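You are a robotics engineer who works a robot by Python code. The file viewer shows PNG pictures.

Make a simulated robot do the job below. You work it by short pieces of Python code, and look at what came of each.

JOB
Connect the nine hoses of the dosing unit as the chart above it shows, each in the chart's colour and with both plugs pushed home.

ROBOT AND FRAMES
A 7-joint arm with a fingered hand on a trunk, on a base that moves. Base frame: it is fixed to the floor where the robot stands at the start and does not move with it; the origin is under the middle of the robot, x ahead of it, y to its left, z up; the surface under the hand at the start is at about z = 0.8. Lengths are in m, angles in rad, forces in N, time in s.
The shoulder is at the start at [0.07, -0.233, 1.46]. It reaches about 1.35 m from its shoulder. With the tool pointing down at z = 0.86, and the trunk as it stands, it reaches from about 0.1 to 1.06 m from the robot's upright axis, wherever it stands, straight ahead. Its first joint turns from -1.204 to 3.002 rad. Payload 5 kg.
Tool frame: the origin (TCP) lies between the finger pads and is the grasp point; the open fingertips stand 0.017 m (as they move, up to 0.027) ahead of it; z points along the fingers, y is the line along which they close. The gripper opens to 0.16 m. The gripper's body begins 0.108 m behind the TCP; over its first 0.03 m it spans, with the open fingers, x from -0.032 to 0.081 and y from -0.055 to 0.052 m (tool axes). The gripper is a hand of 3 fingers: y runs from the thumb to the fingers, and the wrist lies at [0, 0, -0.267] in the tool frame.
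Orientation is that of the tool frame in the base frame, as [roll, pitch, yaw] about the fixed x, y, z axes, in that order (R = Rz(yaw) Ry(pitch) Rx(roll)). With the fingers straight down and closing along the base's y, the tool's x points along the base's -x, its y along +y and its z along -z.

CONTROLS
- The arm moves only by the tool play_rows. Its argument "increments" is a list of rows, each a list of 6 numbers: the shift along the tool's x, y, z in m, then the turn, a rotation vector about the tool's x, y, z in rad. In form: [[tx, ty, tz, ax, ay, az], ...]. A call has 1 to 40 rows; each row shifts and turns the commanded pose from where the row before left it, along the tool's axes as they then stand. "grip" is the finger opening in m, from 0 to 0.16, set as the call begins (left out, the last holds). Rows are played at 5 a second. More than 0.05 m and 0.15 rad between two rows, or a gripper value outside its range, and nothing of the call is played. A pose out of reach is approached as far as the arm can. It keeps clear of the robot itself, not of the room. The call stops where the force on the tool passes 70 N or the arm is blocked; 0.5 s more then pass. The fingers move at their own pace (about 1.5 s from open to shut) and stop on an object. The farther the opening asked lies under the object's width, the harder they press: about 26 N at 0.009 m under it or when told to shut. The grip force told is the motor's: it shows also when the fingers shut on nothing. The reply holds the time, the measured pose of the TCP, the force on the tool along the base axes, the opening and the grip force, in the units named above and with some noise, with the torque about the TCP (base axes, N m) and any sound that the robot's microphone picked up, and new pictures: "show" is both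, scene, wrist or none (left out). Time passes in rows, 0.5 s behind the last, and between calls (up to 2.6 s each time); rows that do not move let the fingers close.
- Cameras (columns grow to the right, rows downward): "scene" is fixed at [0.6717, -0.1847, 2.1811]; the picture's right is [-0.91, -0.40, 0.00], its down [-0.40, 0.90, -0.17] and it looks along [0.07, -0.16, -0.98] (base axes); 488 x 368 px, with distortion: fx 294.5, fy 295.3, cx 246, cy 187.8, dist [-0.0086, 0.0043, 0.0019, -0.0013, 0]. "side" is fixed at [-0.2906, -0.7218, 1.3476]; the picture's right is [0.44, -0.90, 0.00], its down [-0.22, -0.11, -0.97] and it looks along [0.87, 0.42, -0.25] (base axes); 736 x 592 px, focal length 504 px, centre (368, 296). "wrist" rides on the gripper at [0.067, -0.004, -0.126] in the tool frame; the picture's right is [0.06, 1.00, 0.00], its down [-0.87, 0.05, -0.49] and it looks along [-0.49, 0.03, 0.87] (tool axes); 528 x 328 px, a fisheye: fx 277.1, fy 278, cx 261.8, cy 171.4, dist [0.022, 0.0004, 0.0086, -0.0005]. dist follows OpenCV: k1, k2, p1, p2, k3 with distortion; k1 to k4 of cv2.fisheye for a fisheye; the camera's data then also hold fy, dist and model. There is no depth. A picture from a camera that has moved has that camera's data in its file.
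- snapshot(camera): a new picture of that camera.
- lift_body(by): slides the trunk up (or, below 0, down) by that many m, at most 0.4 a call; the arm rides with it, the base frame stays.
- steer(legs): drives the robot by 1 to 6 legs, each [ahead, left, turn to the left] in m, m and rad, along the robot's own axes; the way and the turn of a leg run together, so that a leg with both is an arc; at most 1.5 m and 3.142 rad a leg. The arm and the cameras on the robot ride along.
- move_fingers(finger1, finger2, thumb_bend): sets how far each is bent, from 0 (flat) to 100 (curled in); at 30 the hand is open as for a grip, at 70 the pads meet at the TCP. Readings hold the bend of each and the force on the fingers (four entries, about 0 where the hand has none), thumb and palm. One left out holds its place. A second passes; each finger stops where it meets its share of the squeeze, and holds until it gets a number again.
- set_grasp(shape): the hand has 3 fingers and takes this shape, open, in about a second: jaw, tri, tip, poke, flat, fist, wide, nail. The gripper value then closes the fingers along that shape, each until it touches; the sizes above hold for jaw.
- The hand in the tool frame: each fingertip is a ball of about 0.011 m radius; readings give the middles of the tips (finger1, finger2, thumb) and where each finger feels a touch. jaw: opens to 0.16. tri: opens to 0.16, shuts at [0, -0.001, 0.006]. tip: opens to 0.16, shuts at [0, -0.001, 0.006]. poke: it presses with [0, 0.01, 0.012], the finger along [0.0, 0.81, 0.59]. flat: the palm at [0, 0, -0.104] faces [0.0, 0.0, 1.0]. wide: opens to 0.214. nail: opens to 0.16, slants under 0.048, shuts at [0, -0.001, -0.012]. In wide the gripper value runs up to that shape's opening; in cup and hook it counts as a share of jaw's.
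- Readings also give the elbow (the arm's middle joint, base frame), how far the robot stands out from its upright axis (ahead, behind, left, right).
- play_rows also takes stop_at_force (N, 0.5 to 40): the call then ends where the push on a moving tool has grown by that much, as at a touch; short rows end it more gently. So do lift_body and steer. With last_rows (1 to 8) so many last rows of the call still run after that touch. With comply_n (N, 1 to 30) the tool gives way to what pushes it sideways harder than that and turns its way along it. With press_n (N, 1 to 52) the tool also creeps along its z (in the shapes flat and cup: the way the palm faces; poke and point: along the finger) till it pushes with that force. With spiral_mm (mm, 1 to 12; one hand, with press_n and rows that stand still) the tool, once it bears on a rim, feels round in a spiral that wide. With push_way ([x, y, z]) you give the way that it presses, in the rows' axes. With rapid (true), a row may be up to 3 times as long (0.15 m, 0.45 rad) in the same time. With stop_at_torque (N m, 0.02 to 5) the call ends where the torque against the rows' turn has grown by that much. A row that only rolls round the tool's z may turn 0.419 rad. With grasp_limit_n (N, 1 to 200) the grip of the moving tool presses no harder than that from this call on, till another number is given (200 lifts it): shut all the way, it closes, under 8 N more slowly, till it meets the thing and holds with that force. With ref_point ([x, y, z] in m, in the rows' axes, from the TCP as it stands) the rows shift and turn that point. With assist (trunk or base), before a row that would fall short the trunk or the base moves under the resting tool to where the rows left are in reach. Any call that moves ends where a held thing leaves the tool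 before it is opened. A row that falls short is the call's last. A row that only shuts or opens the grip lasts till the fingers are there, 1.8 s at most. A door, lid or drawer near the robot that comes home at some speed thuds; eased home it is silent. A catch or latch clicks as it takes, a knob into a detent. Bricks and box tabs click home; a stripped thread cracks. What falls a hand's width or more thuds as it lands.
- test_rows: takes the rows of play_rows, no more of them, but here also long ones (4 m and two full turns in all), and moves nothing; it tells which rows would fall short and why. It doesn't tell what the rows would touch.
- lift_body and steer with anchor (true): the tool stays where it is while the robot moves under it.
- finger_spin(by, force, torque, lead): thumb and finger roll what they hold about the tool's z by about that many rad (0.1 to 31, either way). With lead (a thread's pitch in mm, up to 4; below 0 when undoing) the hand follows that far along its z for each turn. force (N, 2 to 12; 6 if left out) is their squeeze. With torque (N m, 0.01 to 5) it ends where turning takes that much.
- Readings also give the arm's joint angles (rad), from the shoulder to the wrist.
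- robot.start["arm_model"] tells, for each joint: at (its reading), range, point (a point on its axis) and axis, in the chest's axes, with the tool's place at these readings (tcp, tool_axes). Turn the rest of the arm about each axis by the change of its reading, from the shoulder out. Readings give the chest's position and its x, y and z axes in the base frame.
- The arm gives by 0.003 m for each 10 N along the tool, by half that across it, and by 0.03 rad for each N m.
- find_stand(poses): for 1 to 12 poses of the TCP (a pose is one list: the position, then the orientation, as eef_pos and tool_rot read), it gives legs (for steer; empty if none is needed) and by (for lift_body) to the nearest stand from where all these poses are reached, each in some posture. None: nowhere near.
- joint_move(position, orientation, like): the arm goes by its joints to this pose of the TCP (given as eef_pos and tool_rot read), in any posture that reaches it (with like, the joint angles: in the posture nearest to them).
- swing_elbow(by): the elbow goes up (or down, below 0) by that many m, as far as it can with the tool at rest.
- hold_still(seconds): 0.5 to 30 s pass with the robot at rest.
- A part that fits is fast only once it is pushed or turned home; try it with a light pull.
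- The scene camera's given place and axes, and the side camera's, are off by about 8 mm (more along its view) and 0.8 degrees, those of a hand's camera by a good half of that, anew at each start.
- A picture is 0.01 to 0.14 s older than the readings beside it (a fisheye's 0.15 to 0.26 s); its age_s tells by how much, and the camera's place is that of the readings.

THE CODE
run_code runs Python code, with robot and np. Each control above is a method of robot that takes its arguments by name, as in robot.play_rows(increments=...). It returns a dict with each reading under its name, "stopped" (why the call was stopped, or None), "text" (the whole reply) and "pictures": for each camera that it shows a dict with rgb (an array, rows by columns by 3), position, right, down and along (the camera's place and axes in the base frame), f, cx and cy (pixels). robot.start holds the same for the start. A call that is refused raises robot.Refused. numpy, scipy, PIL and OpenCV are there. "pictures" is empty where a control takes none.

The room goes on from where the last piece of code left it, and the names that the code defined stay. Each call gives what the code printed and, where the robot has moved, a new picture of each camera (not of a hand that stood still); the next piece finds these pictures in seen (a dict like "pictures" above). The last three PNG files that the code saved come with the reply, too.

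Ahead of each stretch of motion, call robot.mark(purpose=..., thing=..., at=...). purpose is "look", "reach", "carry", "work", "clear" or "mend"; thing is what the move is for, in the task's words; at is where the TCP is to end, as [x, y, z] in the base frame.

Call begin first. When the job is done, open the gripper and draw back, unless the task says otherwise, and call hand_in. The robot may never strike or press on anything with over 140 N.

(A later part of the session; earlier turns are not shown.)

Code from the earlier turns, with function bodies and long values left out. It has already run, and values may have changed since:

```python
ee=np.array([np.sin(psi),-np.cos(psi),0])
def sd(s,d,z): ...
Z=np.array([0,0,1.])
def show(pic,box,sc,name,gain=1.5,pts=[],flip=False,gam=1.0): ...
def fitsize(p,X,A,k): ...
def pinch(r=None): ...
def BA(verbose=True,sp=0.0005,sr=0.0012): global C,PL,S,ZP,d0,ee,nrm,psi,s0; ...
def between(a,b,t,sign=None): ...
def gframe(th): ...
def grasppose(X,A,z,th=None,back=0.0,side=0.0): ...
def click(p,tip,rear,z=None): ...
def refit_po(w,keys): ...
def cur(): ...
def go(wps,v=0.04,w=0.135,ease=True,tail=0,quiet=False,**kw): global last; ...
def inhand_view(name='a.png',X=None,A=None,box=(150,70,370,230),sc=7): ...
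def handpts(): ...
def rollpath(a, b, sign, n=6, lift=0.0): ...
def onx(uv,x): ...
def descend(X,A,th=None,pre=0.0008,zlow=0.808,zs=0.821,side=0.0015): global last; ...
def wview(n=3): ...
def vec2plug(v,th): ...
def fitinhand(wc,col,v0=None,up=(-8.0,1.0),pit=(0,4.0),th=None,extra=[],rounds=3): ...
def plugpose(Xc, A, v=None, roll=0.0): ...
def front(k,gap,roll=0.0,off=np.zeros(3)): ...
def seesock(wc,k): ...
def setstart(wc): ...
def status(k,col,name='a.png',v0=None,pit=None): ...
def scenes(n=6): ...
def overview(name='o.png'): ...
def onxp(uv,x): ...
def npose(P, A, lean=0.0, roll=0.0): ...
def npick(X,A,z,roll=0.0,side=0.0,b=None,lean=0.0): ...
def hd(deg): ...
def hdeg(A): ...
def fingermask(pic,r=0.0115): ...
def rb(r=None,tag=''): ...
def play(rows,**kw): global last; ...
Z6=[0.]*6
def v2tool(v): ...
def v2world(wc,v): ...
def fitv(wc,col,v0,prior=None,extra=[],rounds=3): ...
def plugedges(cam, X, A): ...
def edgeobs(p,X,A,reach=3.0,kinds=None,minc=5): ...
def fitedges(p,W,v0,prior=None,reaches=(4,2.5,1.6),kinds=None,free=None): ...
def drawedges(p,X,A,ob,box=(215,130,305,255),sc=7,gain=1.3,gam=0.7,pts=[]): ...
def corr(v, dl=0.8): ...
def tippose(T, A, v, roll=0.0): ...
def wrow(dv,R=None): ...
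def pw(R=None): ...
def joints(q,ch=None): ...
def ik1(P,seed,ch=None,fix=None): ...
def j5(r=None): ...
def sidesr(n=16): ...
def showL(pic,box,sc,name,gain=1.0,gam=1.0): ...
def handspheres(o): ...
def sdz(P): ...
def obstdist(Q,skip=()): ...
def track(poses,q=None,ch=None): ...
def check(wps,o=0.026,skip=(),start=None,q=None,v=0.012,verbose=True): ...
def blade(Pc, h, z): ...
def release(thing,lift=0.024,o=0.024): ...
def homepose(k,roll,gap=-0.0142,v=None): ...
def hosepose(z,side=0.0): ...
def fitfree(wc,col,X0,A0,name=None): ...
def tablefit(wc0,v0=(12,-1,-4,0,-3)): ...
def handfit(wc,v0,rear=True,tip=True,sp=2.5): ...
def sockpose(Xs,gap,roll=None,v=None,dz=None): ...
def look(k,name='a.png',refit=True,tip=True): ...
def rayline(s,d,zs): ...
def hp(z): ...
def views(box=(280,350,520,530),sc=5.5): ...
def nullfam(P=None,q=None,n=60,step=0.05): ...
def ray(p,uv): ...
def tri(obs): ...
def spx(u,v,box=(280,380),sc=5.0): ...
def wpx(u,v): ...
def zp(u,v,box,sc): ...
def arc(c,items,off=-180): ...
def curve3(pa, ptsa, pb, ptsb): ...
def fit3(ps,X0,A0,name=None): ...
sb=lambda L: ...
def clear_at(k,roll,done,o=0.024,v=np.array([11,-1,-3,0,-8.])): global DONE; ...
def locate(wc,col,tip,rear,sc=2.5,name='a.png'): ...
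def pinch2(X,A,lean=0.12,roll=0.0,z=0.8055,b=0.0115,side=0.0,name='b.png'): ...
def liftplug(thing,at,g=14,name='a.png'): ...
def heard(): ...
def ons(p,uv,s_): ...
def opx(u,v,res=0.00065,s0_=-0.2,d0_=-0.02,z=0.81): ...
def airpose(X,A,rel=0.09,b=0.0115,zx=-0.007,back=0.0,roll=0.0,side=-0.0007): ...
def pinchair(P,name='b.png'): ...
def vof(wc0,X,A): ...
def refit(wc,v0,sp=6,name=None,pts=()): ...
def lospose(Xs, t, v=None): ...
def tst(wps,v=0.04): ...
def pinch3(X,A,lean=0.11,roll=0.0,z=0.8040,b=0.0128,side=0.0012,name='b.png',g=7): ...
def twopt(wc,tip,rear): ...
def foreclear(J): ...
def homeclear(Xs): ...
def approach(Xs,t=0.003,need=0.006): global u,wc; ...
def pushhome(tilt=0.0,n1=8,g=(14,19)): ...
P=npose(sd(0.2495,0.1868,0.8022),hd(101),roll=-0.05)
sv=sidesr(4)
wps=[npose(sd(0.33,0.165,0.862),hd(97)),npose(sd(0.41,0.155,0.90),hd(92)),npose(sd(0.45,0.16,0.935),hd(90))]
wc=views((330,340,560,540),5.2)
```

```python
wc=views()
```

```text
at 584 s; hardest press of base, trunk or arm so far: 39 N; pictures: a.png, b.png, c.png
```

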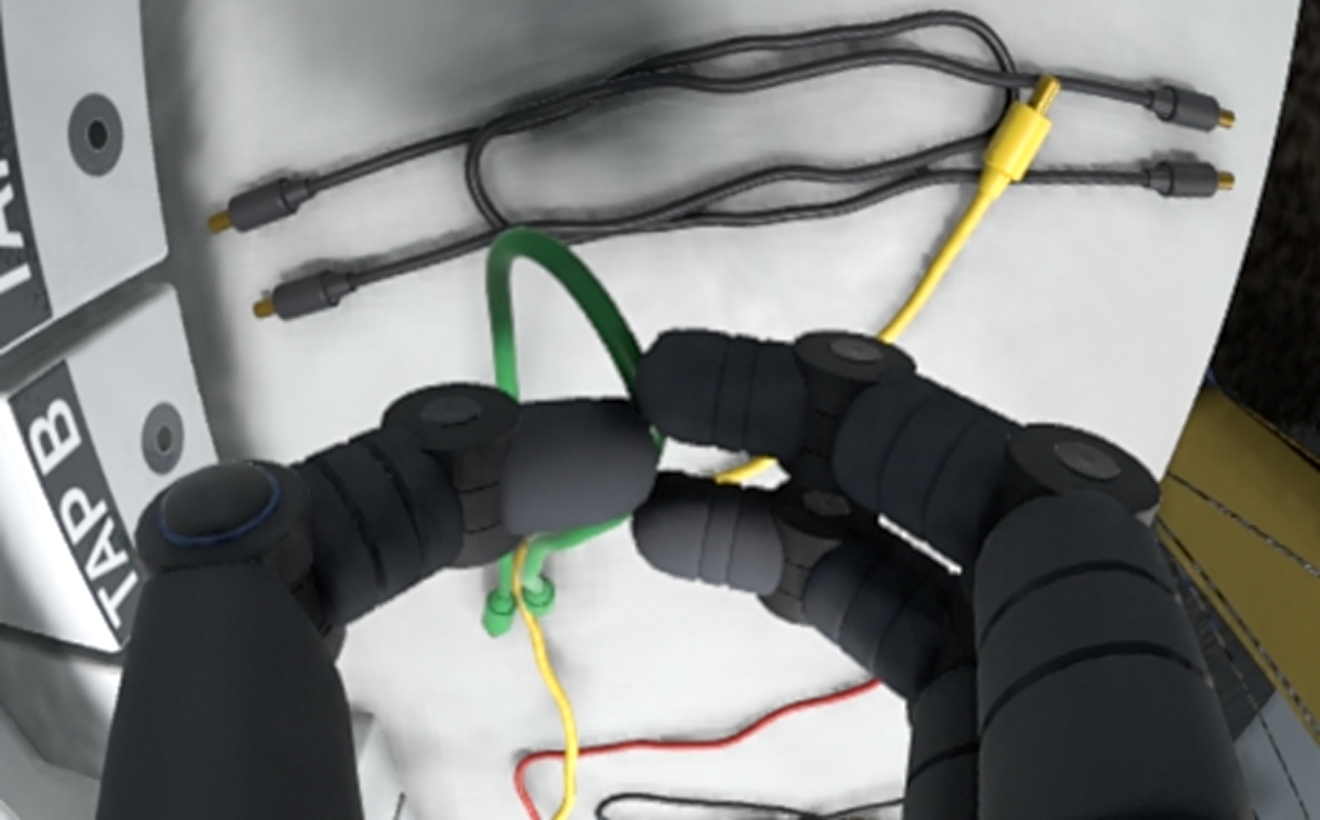

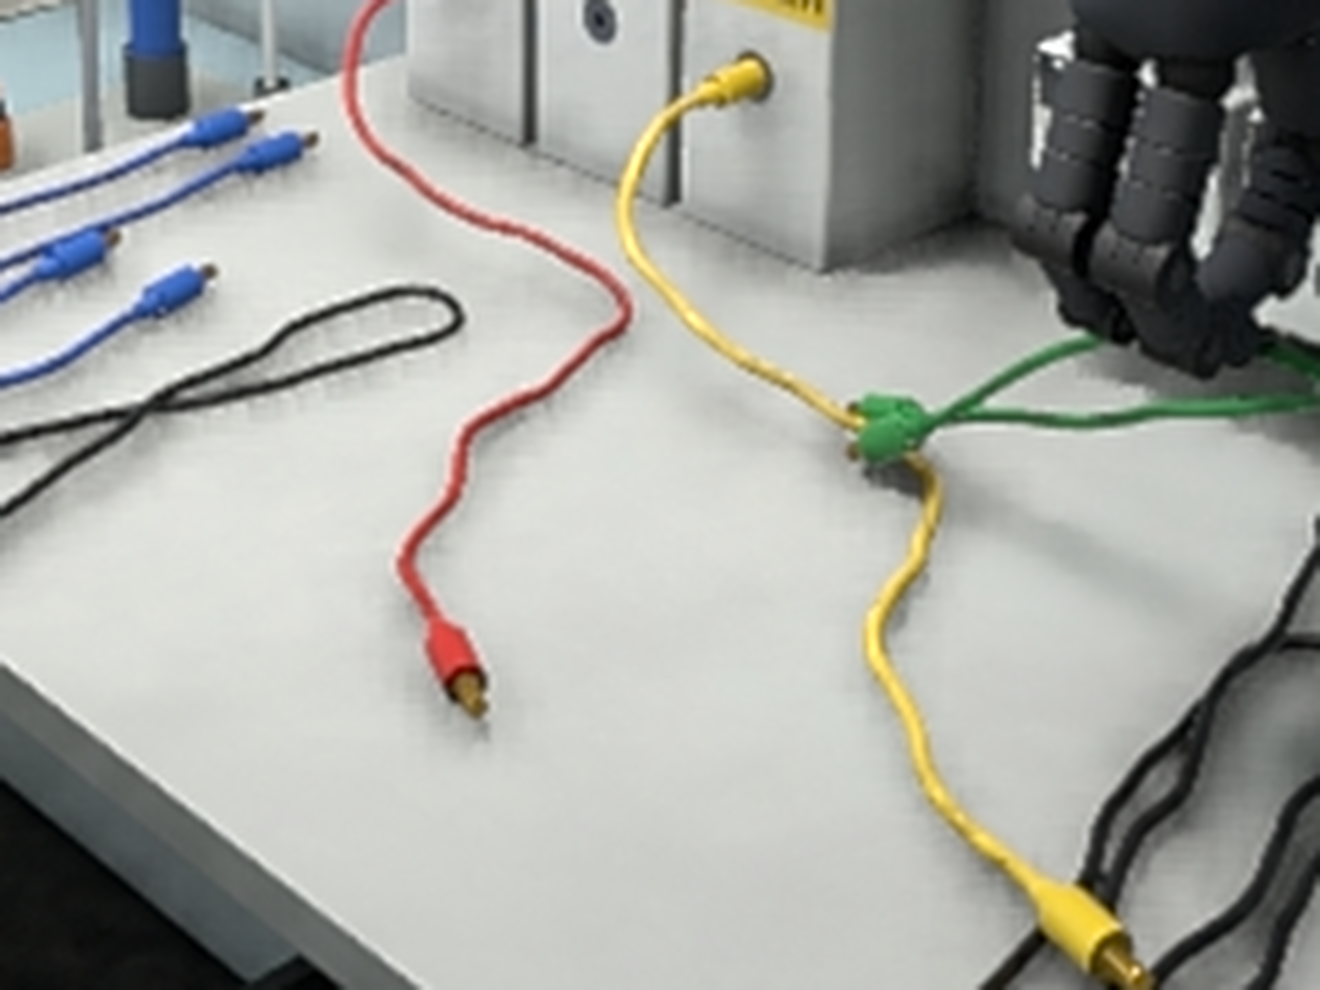

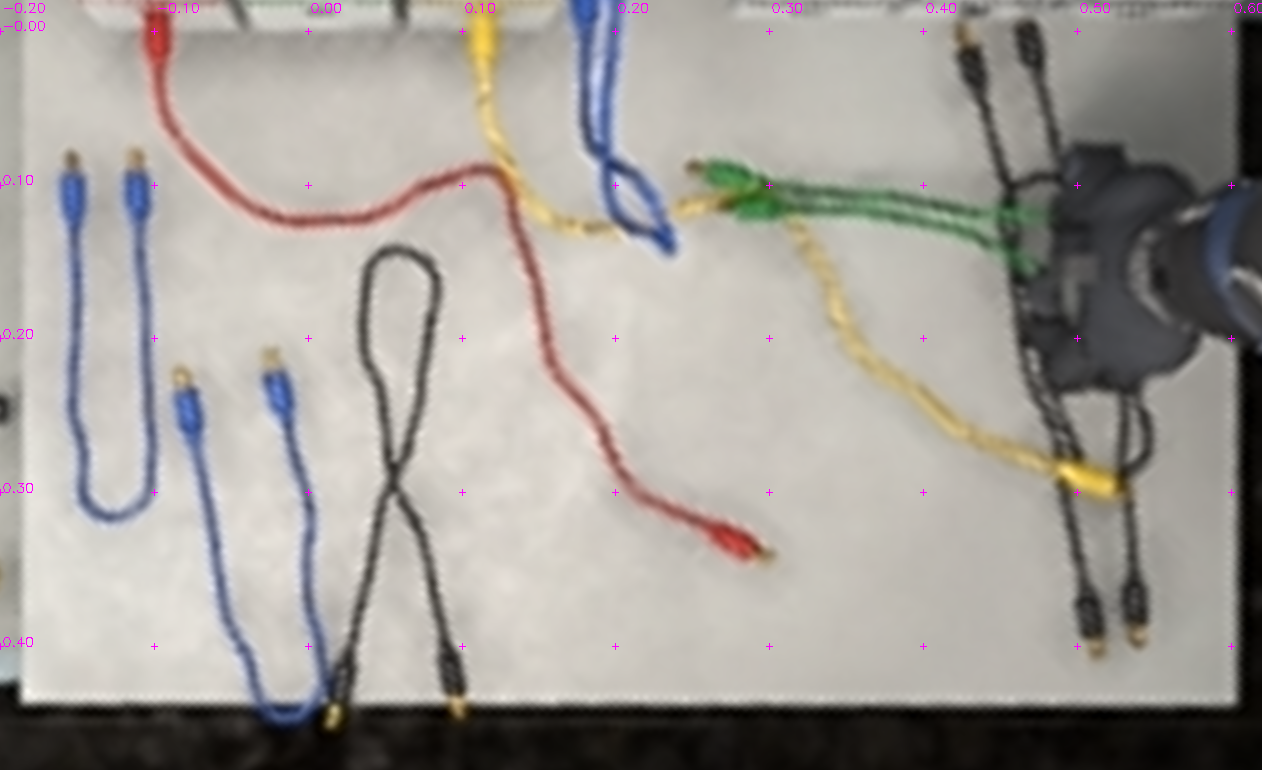

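```python
wc=wview(8); show(wc,(175,195,265,285),11,'a.png',1.2,gam=0.8)
sv=sidesr(24); showL(sv,(420,405,490,460),18,'b.png',1.5,0.85)
```

```text
at 584 s; hardest press of base, trunk or arm so far: 39 N; pictures: a.png, b.png
```

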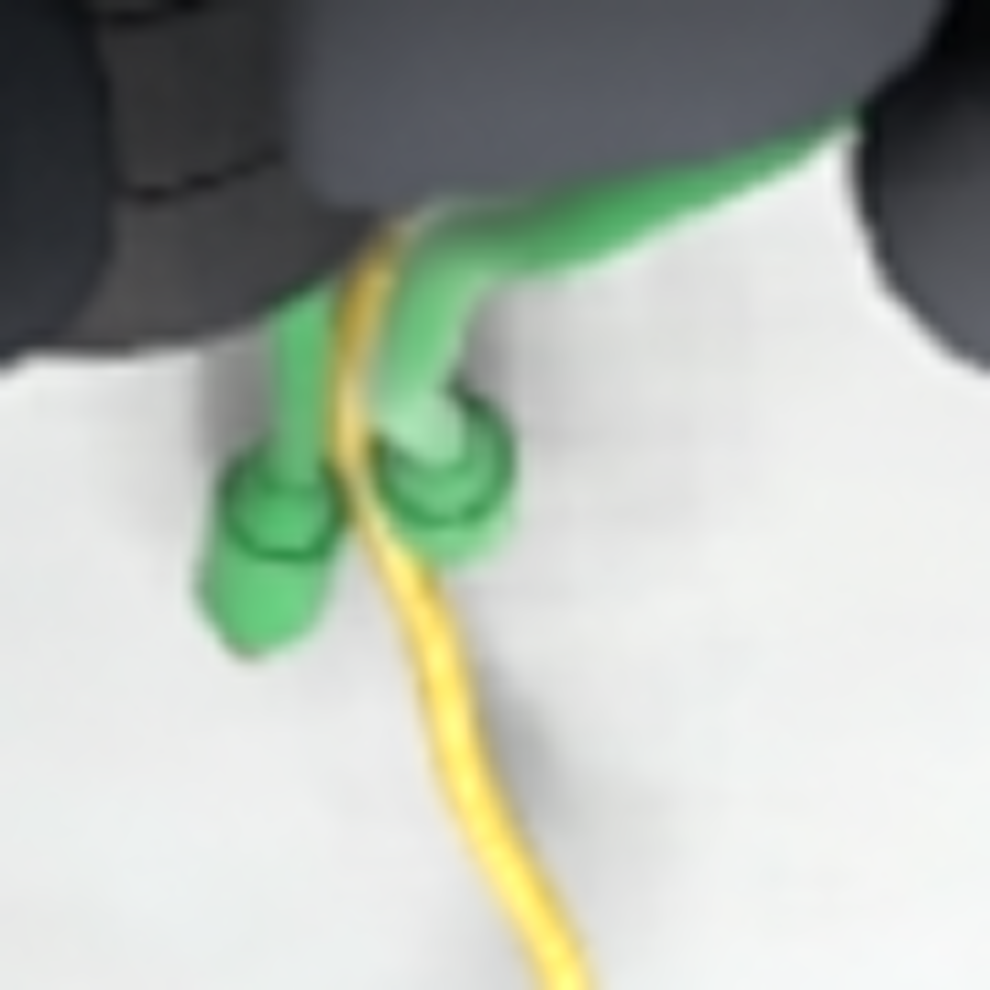

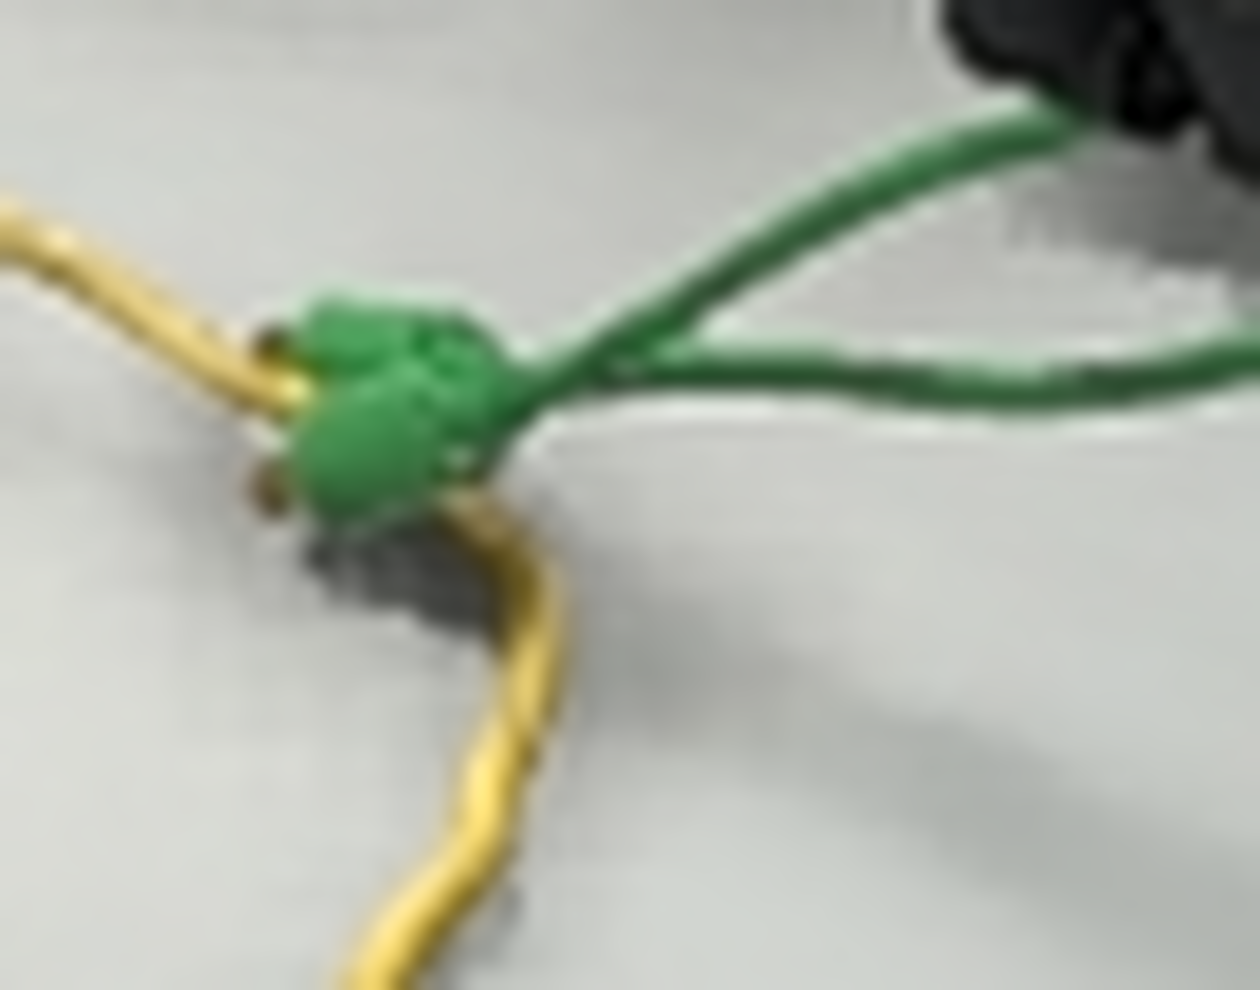

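```python
wps=[npose(sd(0.40,0.16,1.02),hd(97)),npose(sd(0.33,0.20,1.085),hd(105))]
print(tst(wps)); check(wps)
robot.mark(purpose='carry',thing='green hose',at=[float(v) for v in wps[-1][0]])
go(wps,v=0.025,tail=4)
wc=views((330,300,570,500),5.0)
```

```text
every row is in reach
17 steps; {} q end [ 1.75  1.35 -1.98  1.83 -1.33 -0.03 -1.  ] min margin j5 0.14 j5 [0.332 0.198 1.446]
 t 586.8 tcp [0.3295 0.2011 1.0838] F(s,in,z) [-0.1 -0.  -0.3] ff [0.0, 0.1, 0.1] open 0.0 tips [[14.4, 6.1, -11.6], [-15.2, 7.3, -10.7], [0.1, -11.5, -13.2]]
  > hardest press of base, trunk or arm so far: 39 N
  > stops so far: 1
at 589 s; hardest press of base, trunk or arm so far: 39 N; pictures: scene, wrist, side, a.png, b.png, c.png
```

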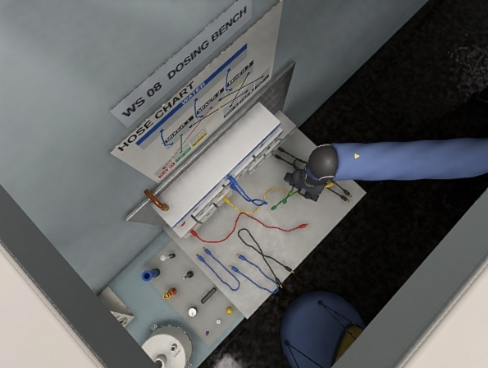

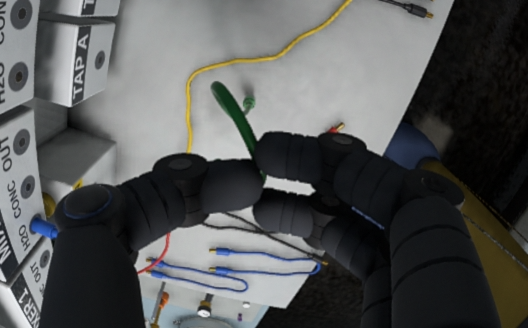

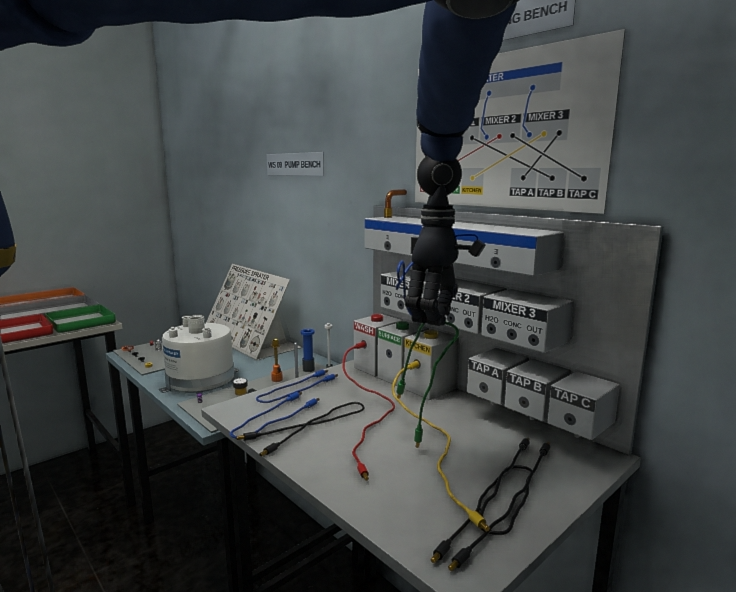

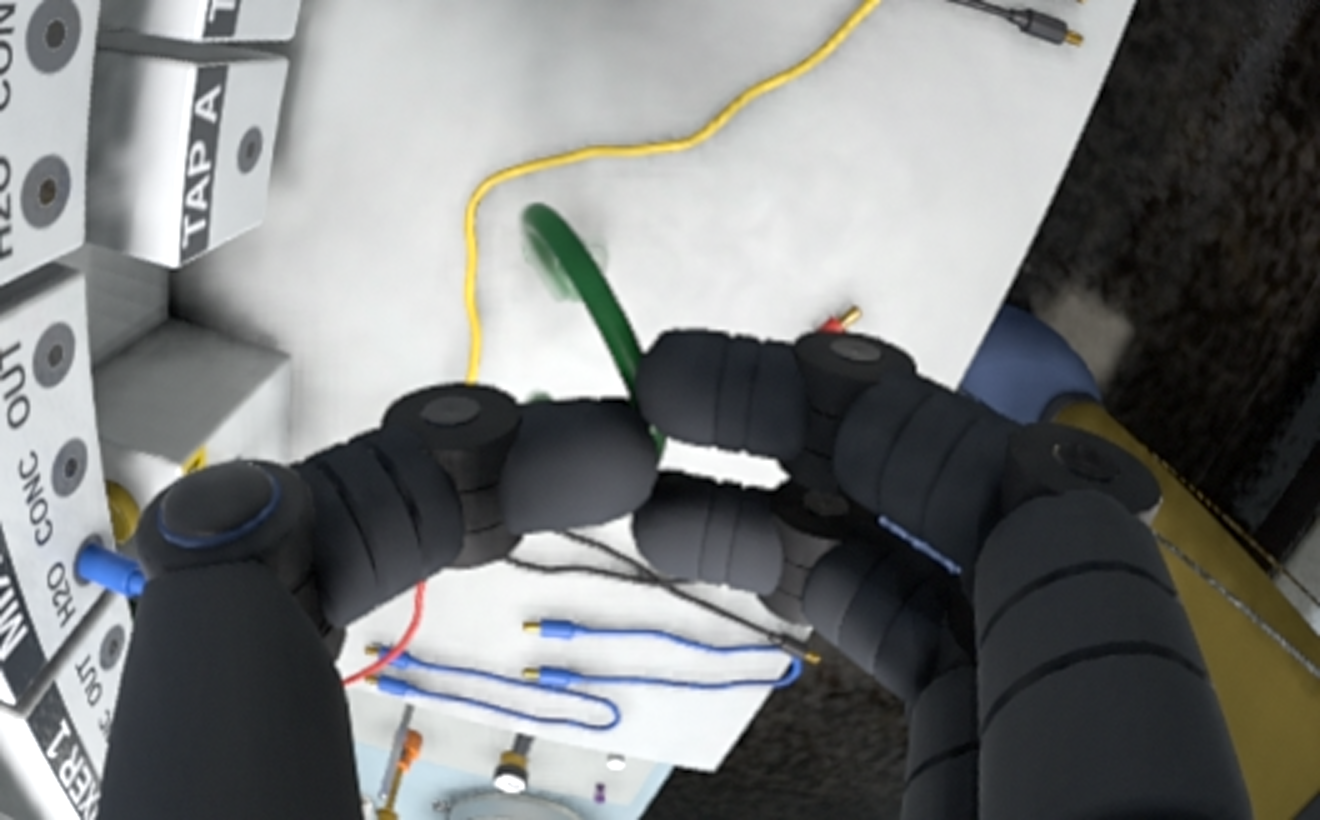

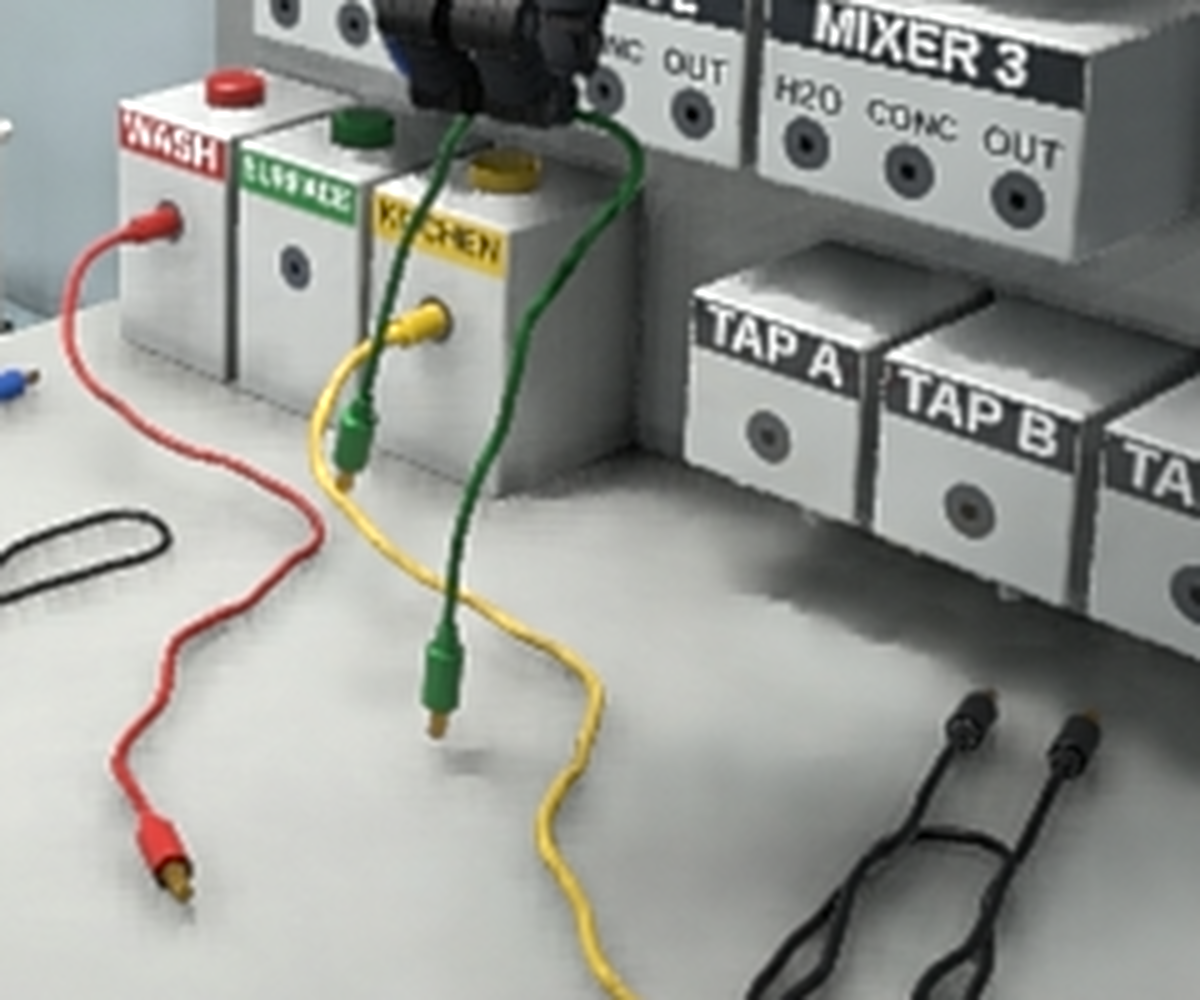

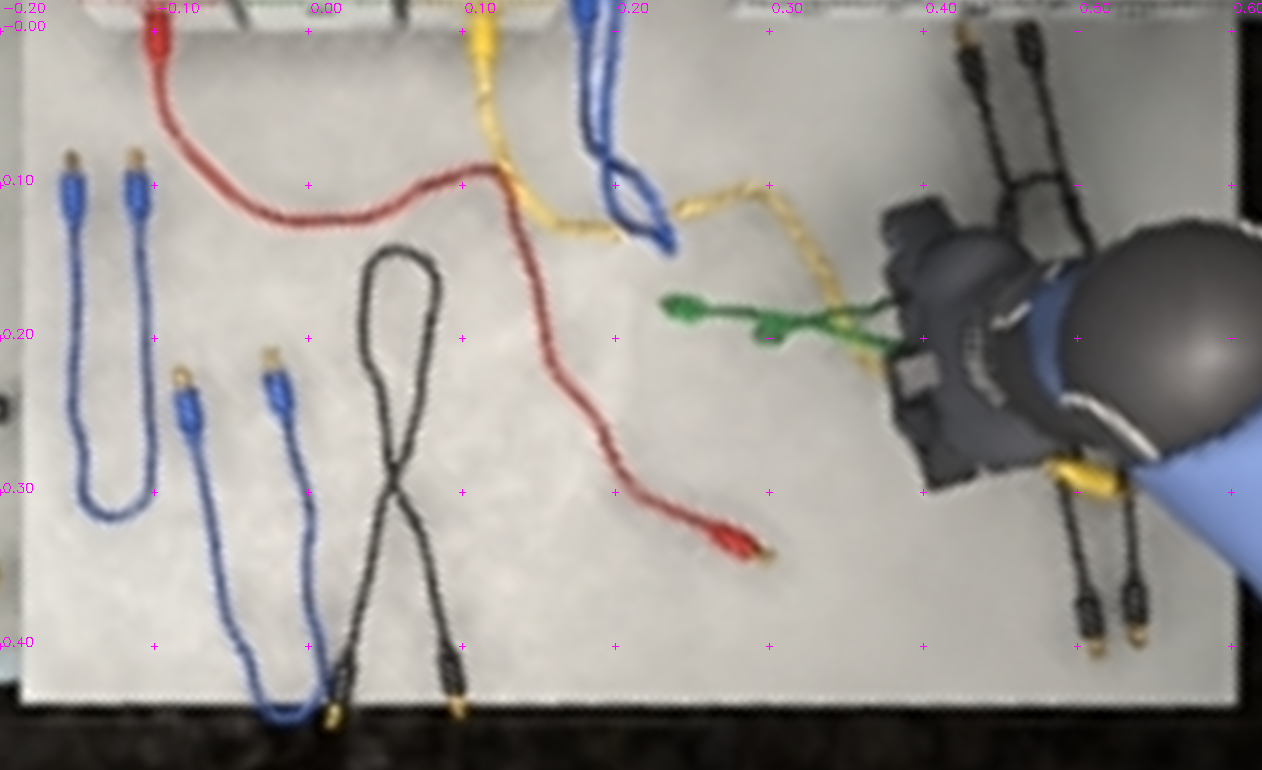

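```python
wps=[npose(sd(0.305,0.195,1.068),hd(112)),npose(sd(0.325,0.225,1.035),hd(128)),npose(sd(0.385,0.285,0.995),hd(150))]
print(tst(wps)); check(wps)
robot.mark(purpose='carry',thing='green hose',at=[float(v) for v in sd(0.45,0.335,0.835)])
go(wps,v=0.016,w=0.1,tail=3)
wc=views((330,340,570,540),5.0)
```

```text
every row is in reach
15 steps; {} q end [ 1.63  1.49 -2.06  1.92 -1.17 -0.14 -1.85] min margin j5 0.15 j5 [0.394 0.276 1.355]
 t 592.5 tcp [0.3845 0.286  0.9939] F(s,in,z) [ 0.5 -0.1 -0.3] ff [0.1, 0.0, 0.0] open 0.0 tips [[14.4, 6.1, -11.6], [-15.2, 7.3, -10.7], [0.1, -11.5, -13.2]]
  > hardest press of base, trunk or arm so far: 39 N
  > stops so far: 1
at 593 s; hardest press of base, trunk or arm so far: 39 N; pictures: scene, wrist, side, a.png, b.png, c.png
```

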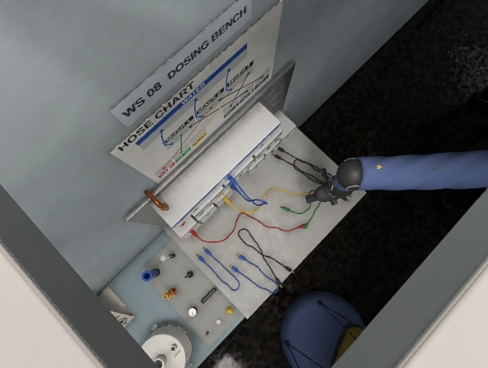

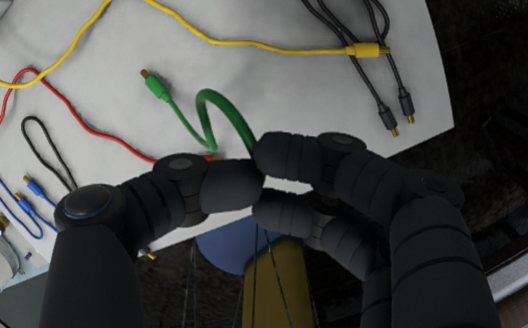

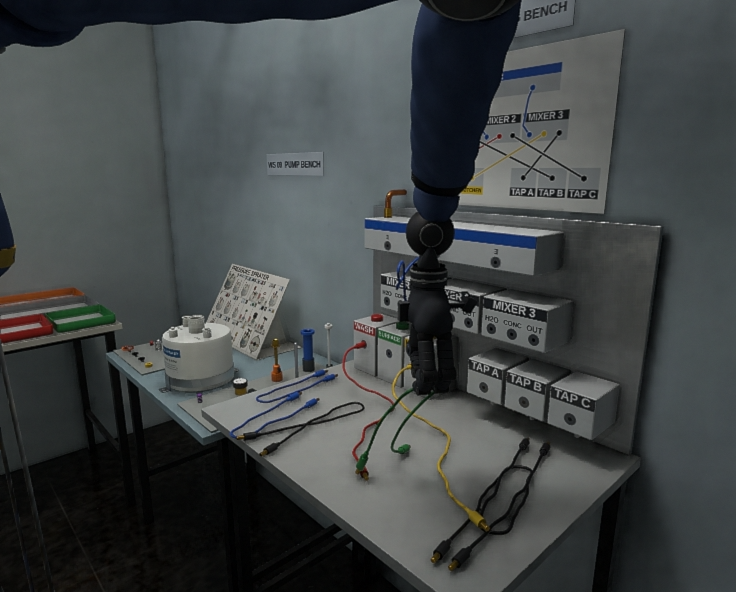

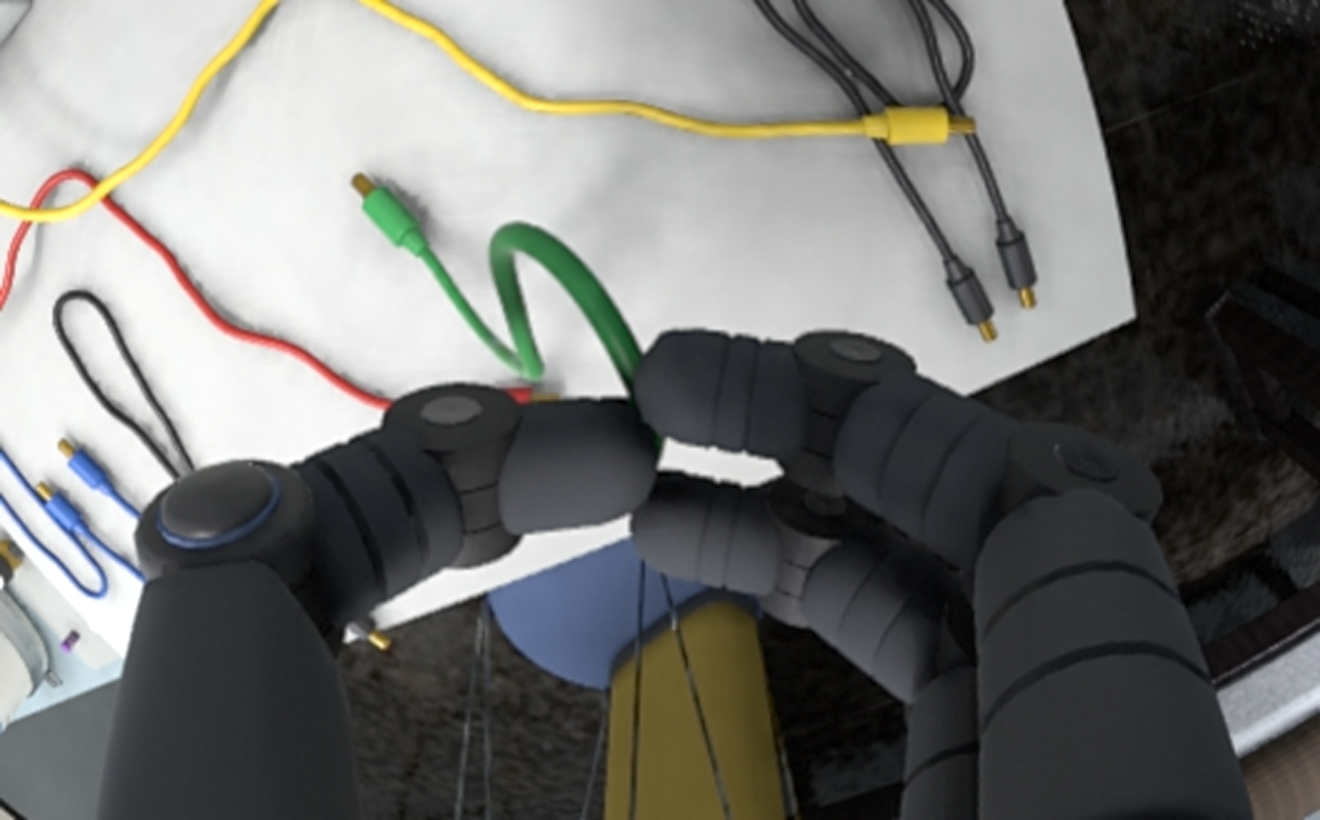

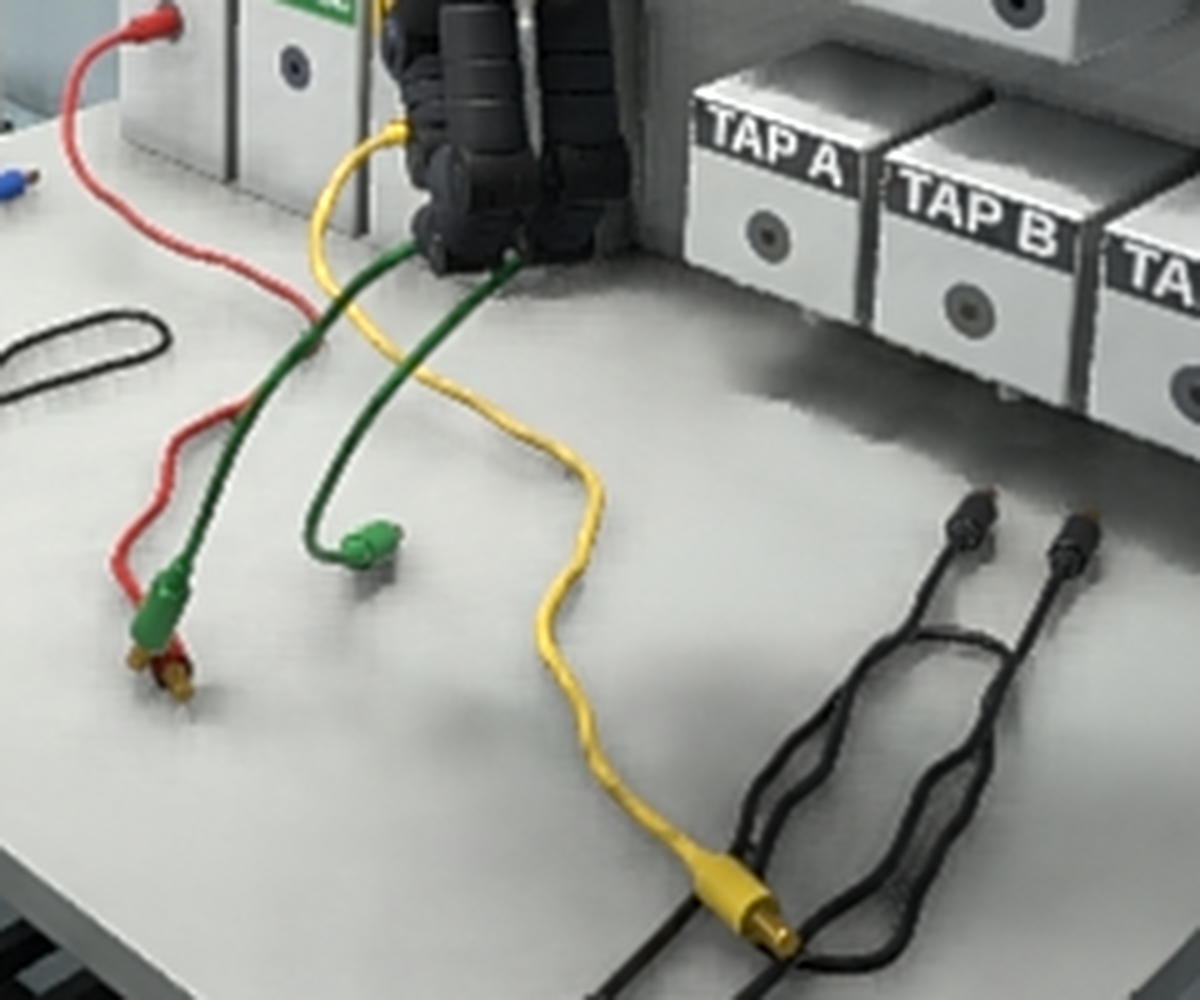

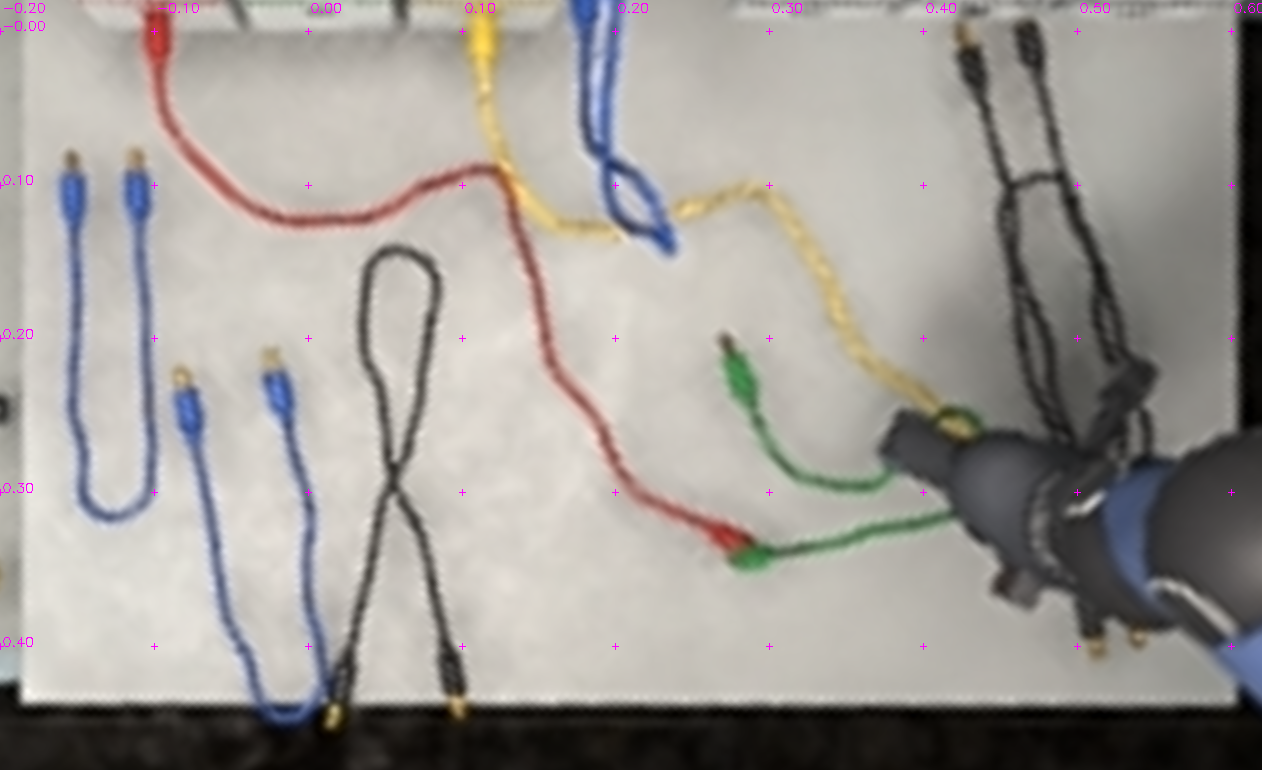

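```python
wps=[npose(sd(0.43,0.285,0.99),hd(172)),npose(sd(0.45,0.27,0.93),hd(176)),npose(sd(0.462,0.255,0.842),hd(178))]
print(tst(wps)); check(wps)
go(wps,v=0.02,w=0.1,tail=3)
wc=views((330,380,570,580),5.0)
```

```text
every row is in reach
18 steps; {} q end [ 1.42  1.37 -2.18  1.61 -0.82 -0.06 -2.51] min margin j5 0.30 j5 [0.467 0.252 1.203]
 t 596.5 tcp [0.4644 0.2539 0.842 ] F(s,in,z) [ 0.  -0.  -0.5] ff [0.0, 0.0, 0.0] open 0.0 tips [[14.4, 6.1, -11.6], [-15.2, 7.3, -10.7], [0.1, -11.5, -13.2]]
  > hardest press of base, trunk or arm so far: 39 N
  > stops so far: 1
at 597 s; hardest press of base, trunk or arm so far: 39 N; pictures: scene, wrist, side, a.png, b.png, c.png
```

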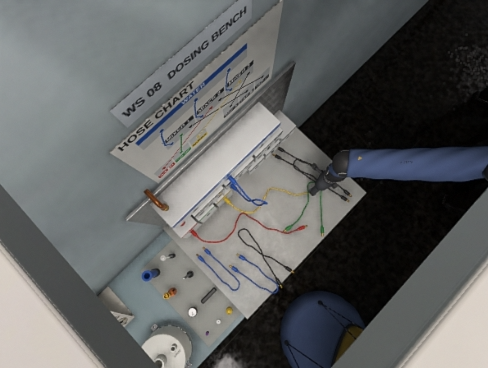

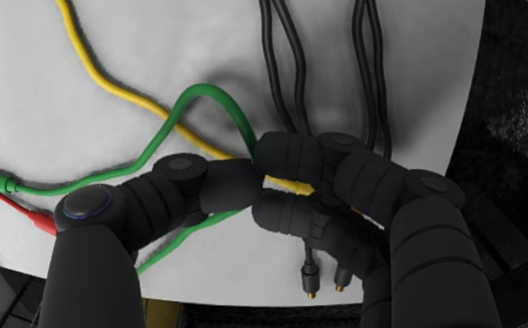

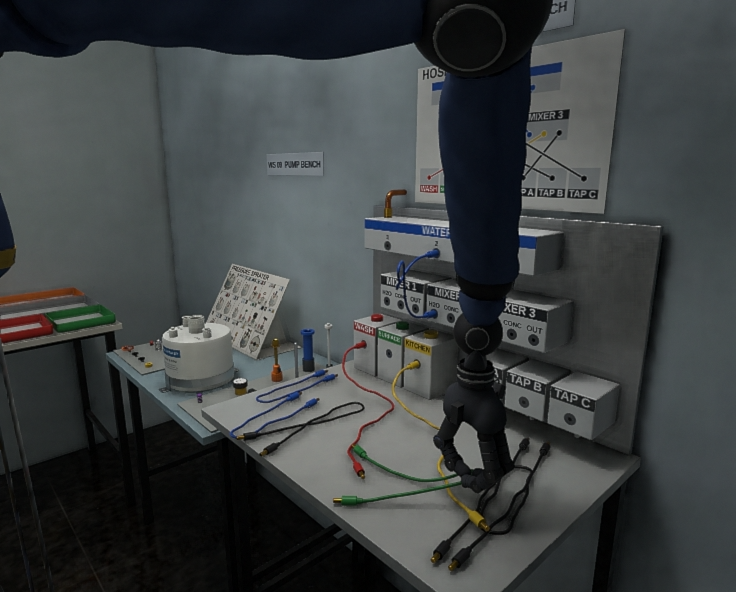

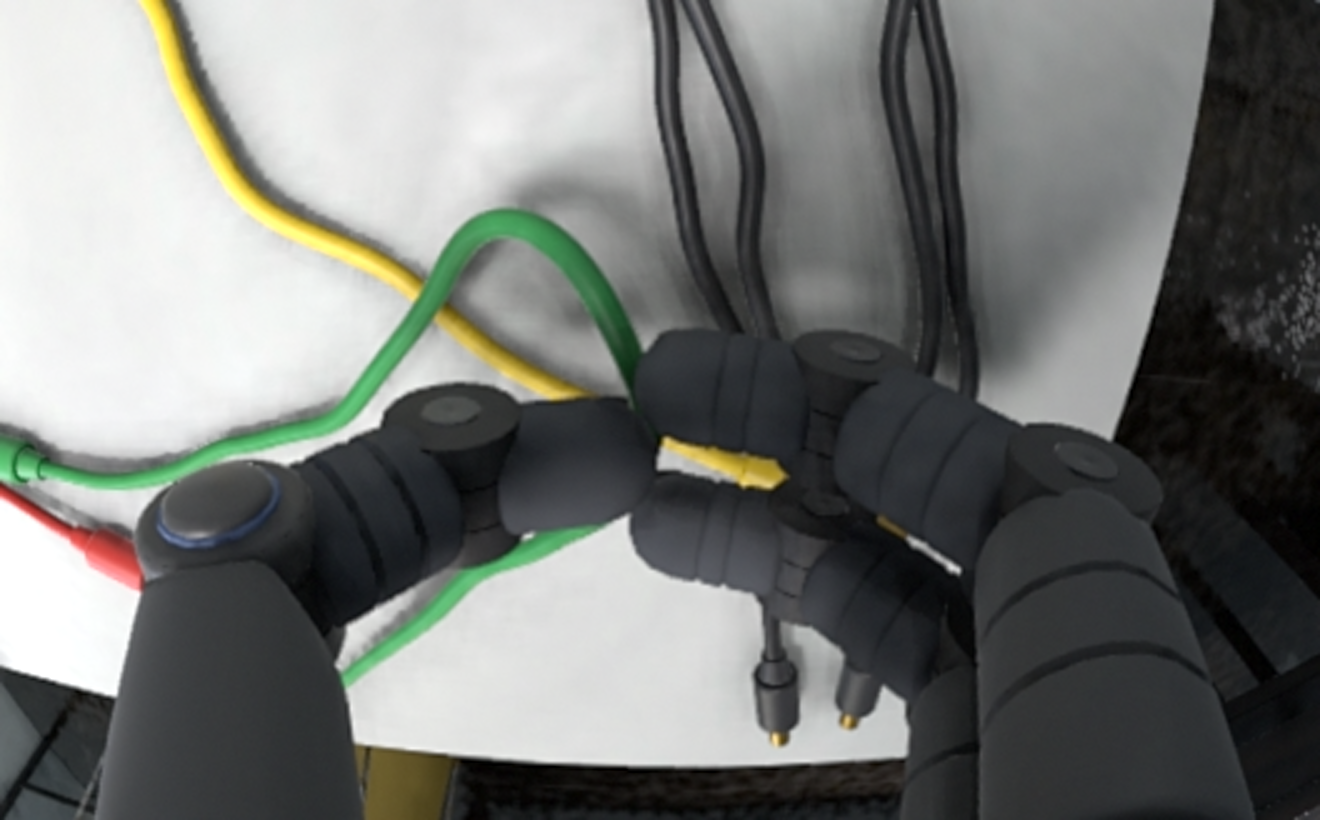

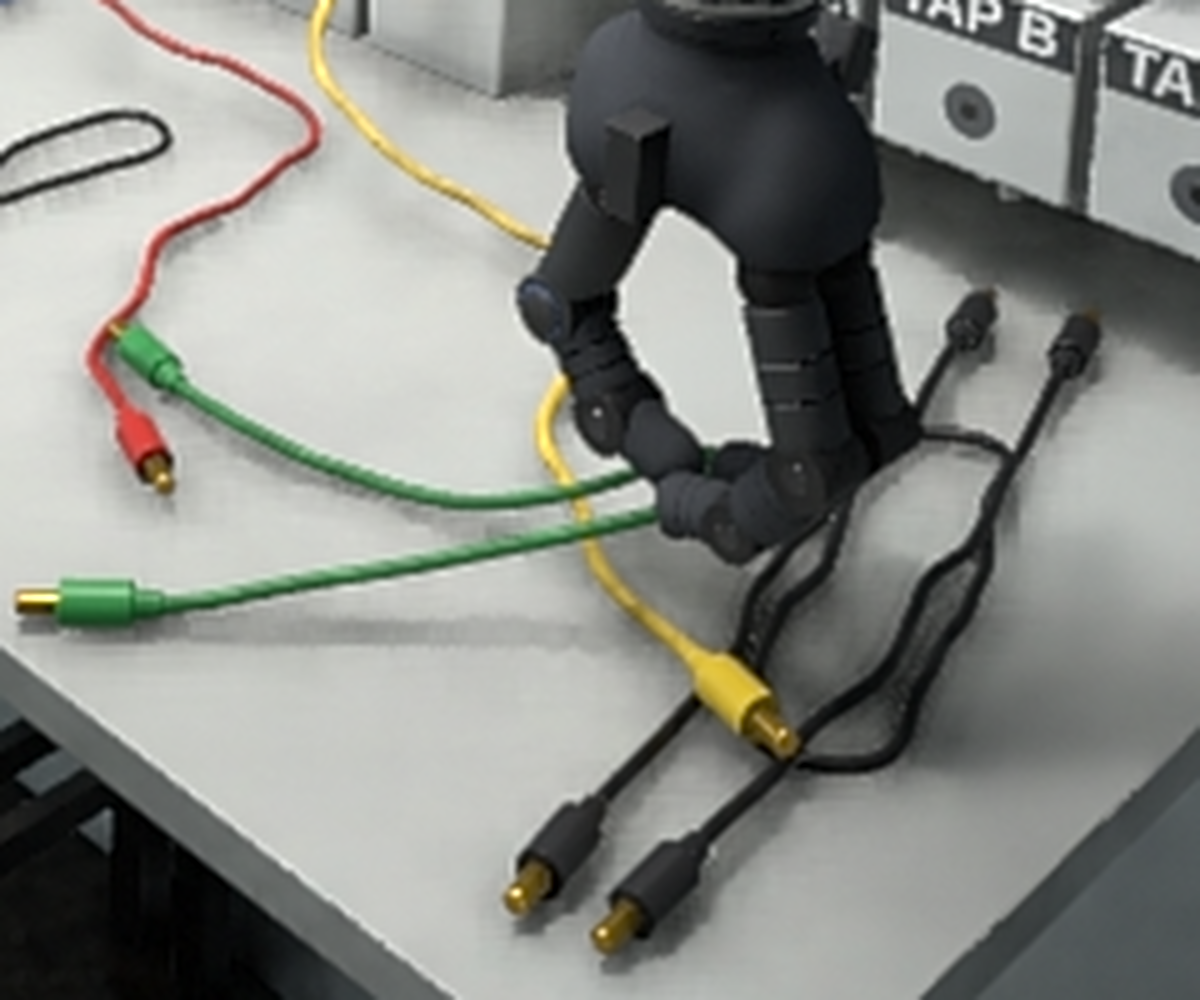

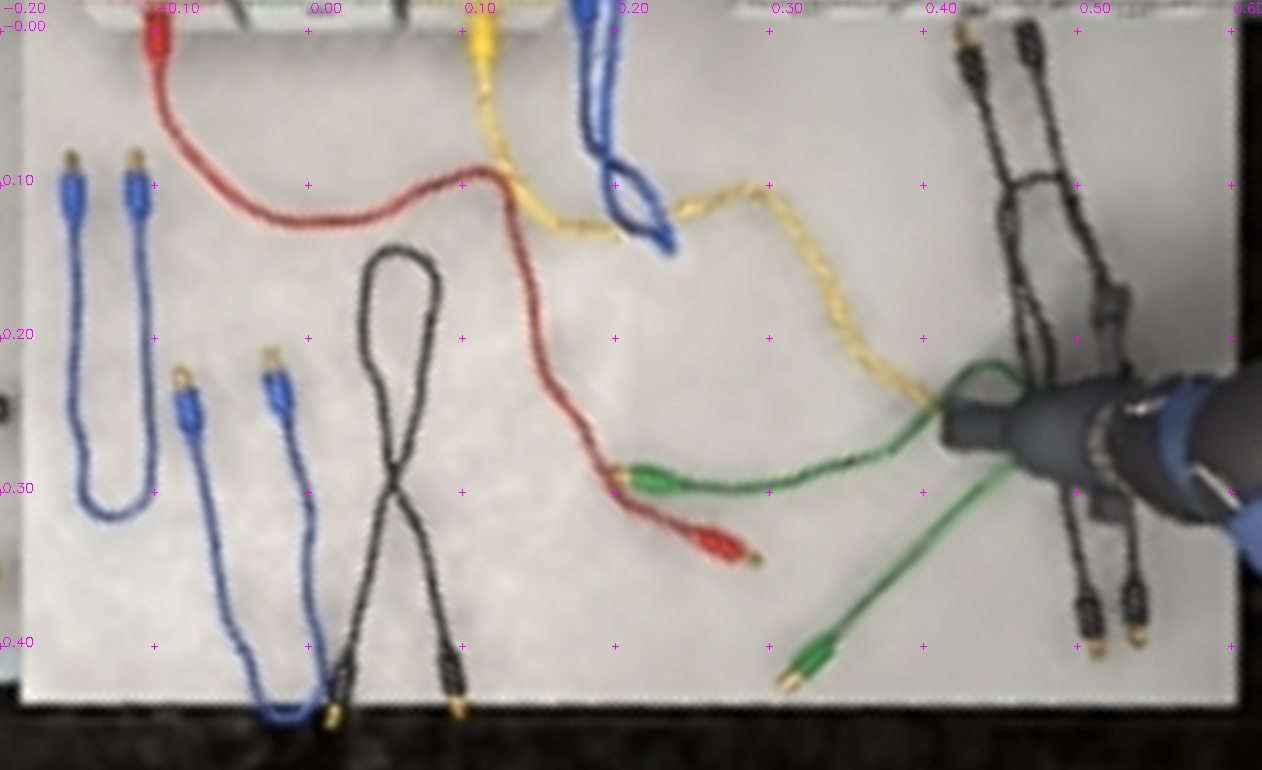

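```python
wps=[npose(sd(0.485,0.19,0.848),hd(168)),npose(sd(0.52,0.14,0.842),hd(160))]
print(tst(wps)); check(wps)
go(wps,v=0.018,w=0.1,tail=2)
wc=views((330,380,570,580),5.0)
```

```text
every row is in reach
11 steps; {} q end [ 1.38  1.24 -2.12  1.26 -0.84  0.14 -2.33] min margin j3 0.41 j5 [0.508 0.146 1.202]
 t 599.3 tcp [0.5182 0.1404 0.8426] F(s,in,z) [ 0.1 -0.1 -0.3] ff [0.0, 0.0, 0.0] open 0.0 tips [[14.4, 6.1, -11.6], [-15.2, 7.3, -10.7], [0.1, -11.5, -13.2]]
  > hardest press of base, trunk or arm so far: 39 N
  > stops so far: 1
at 599 s; hardest press of base, trunk or arm so far: 39 N; pictures: scene, wrist, side, a.png, b.png, c.png
```

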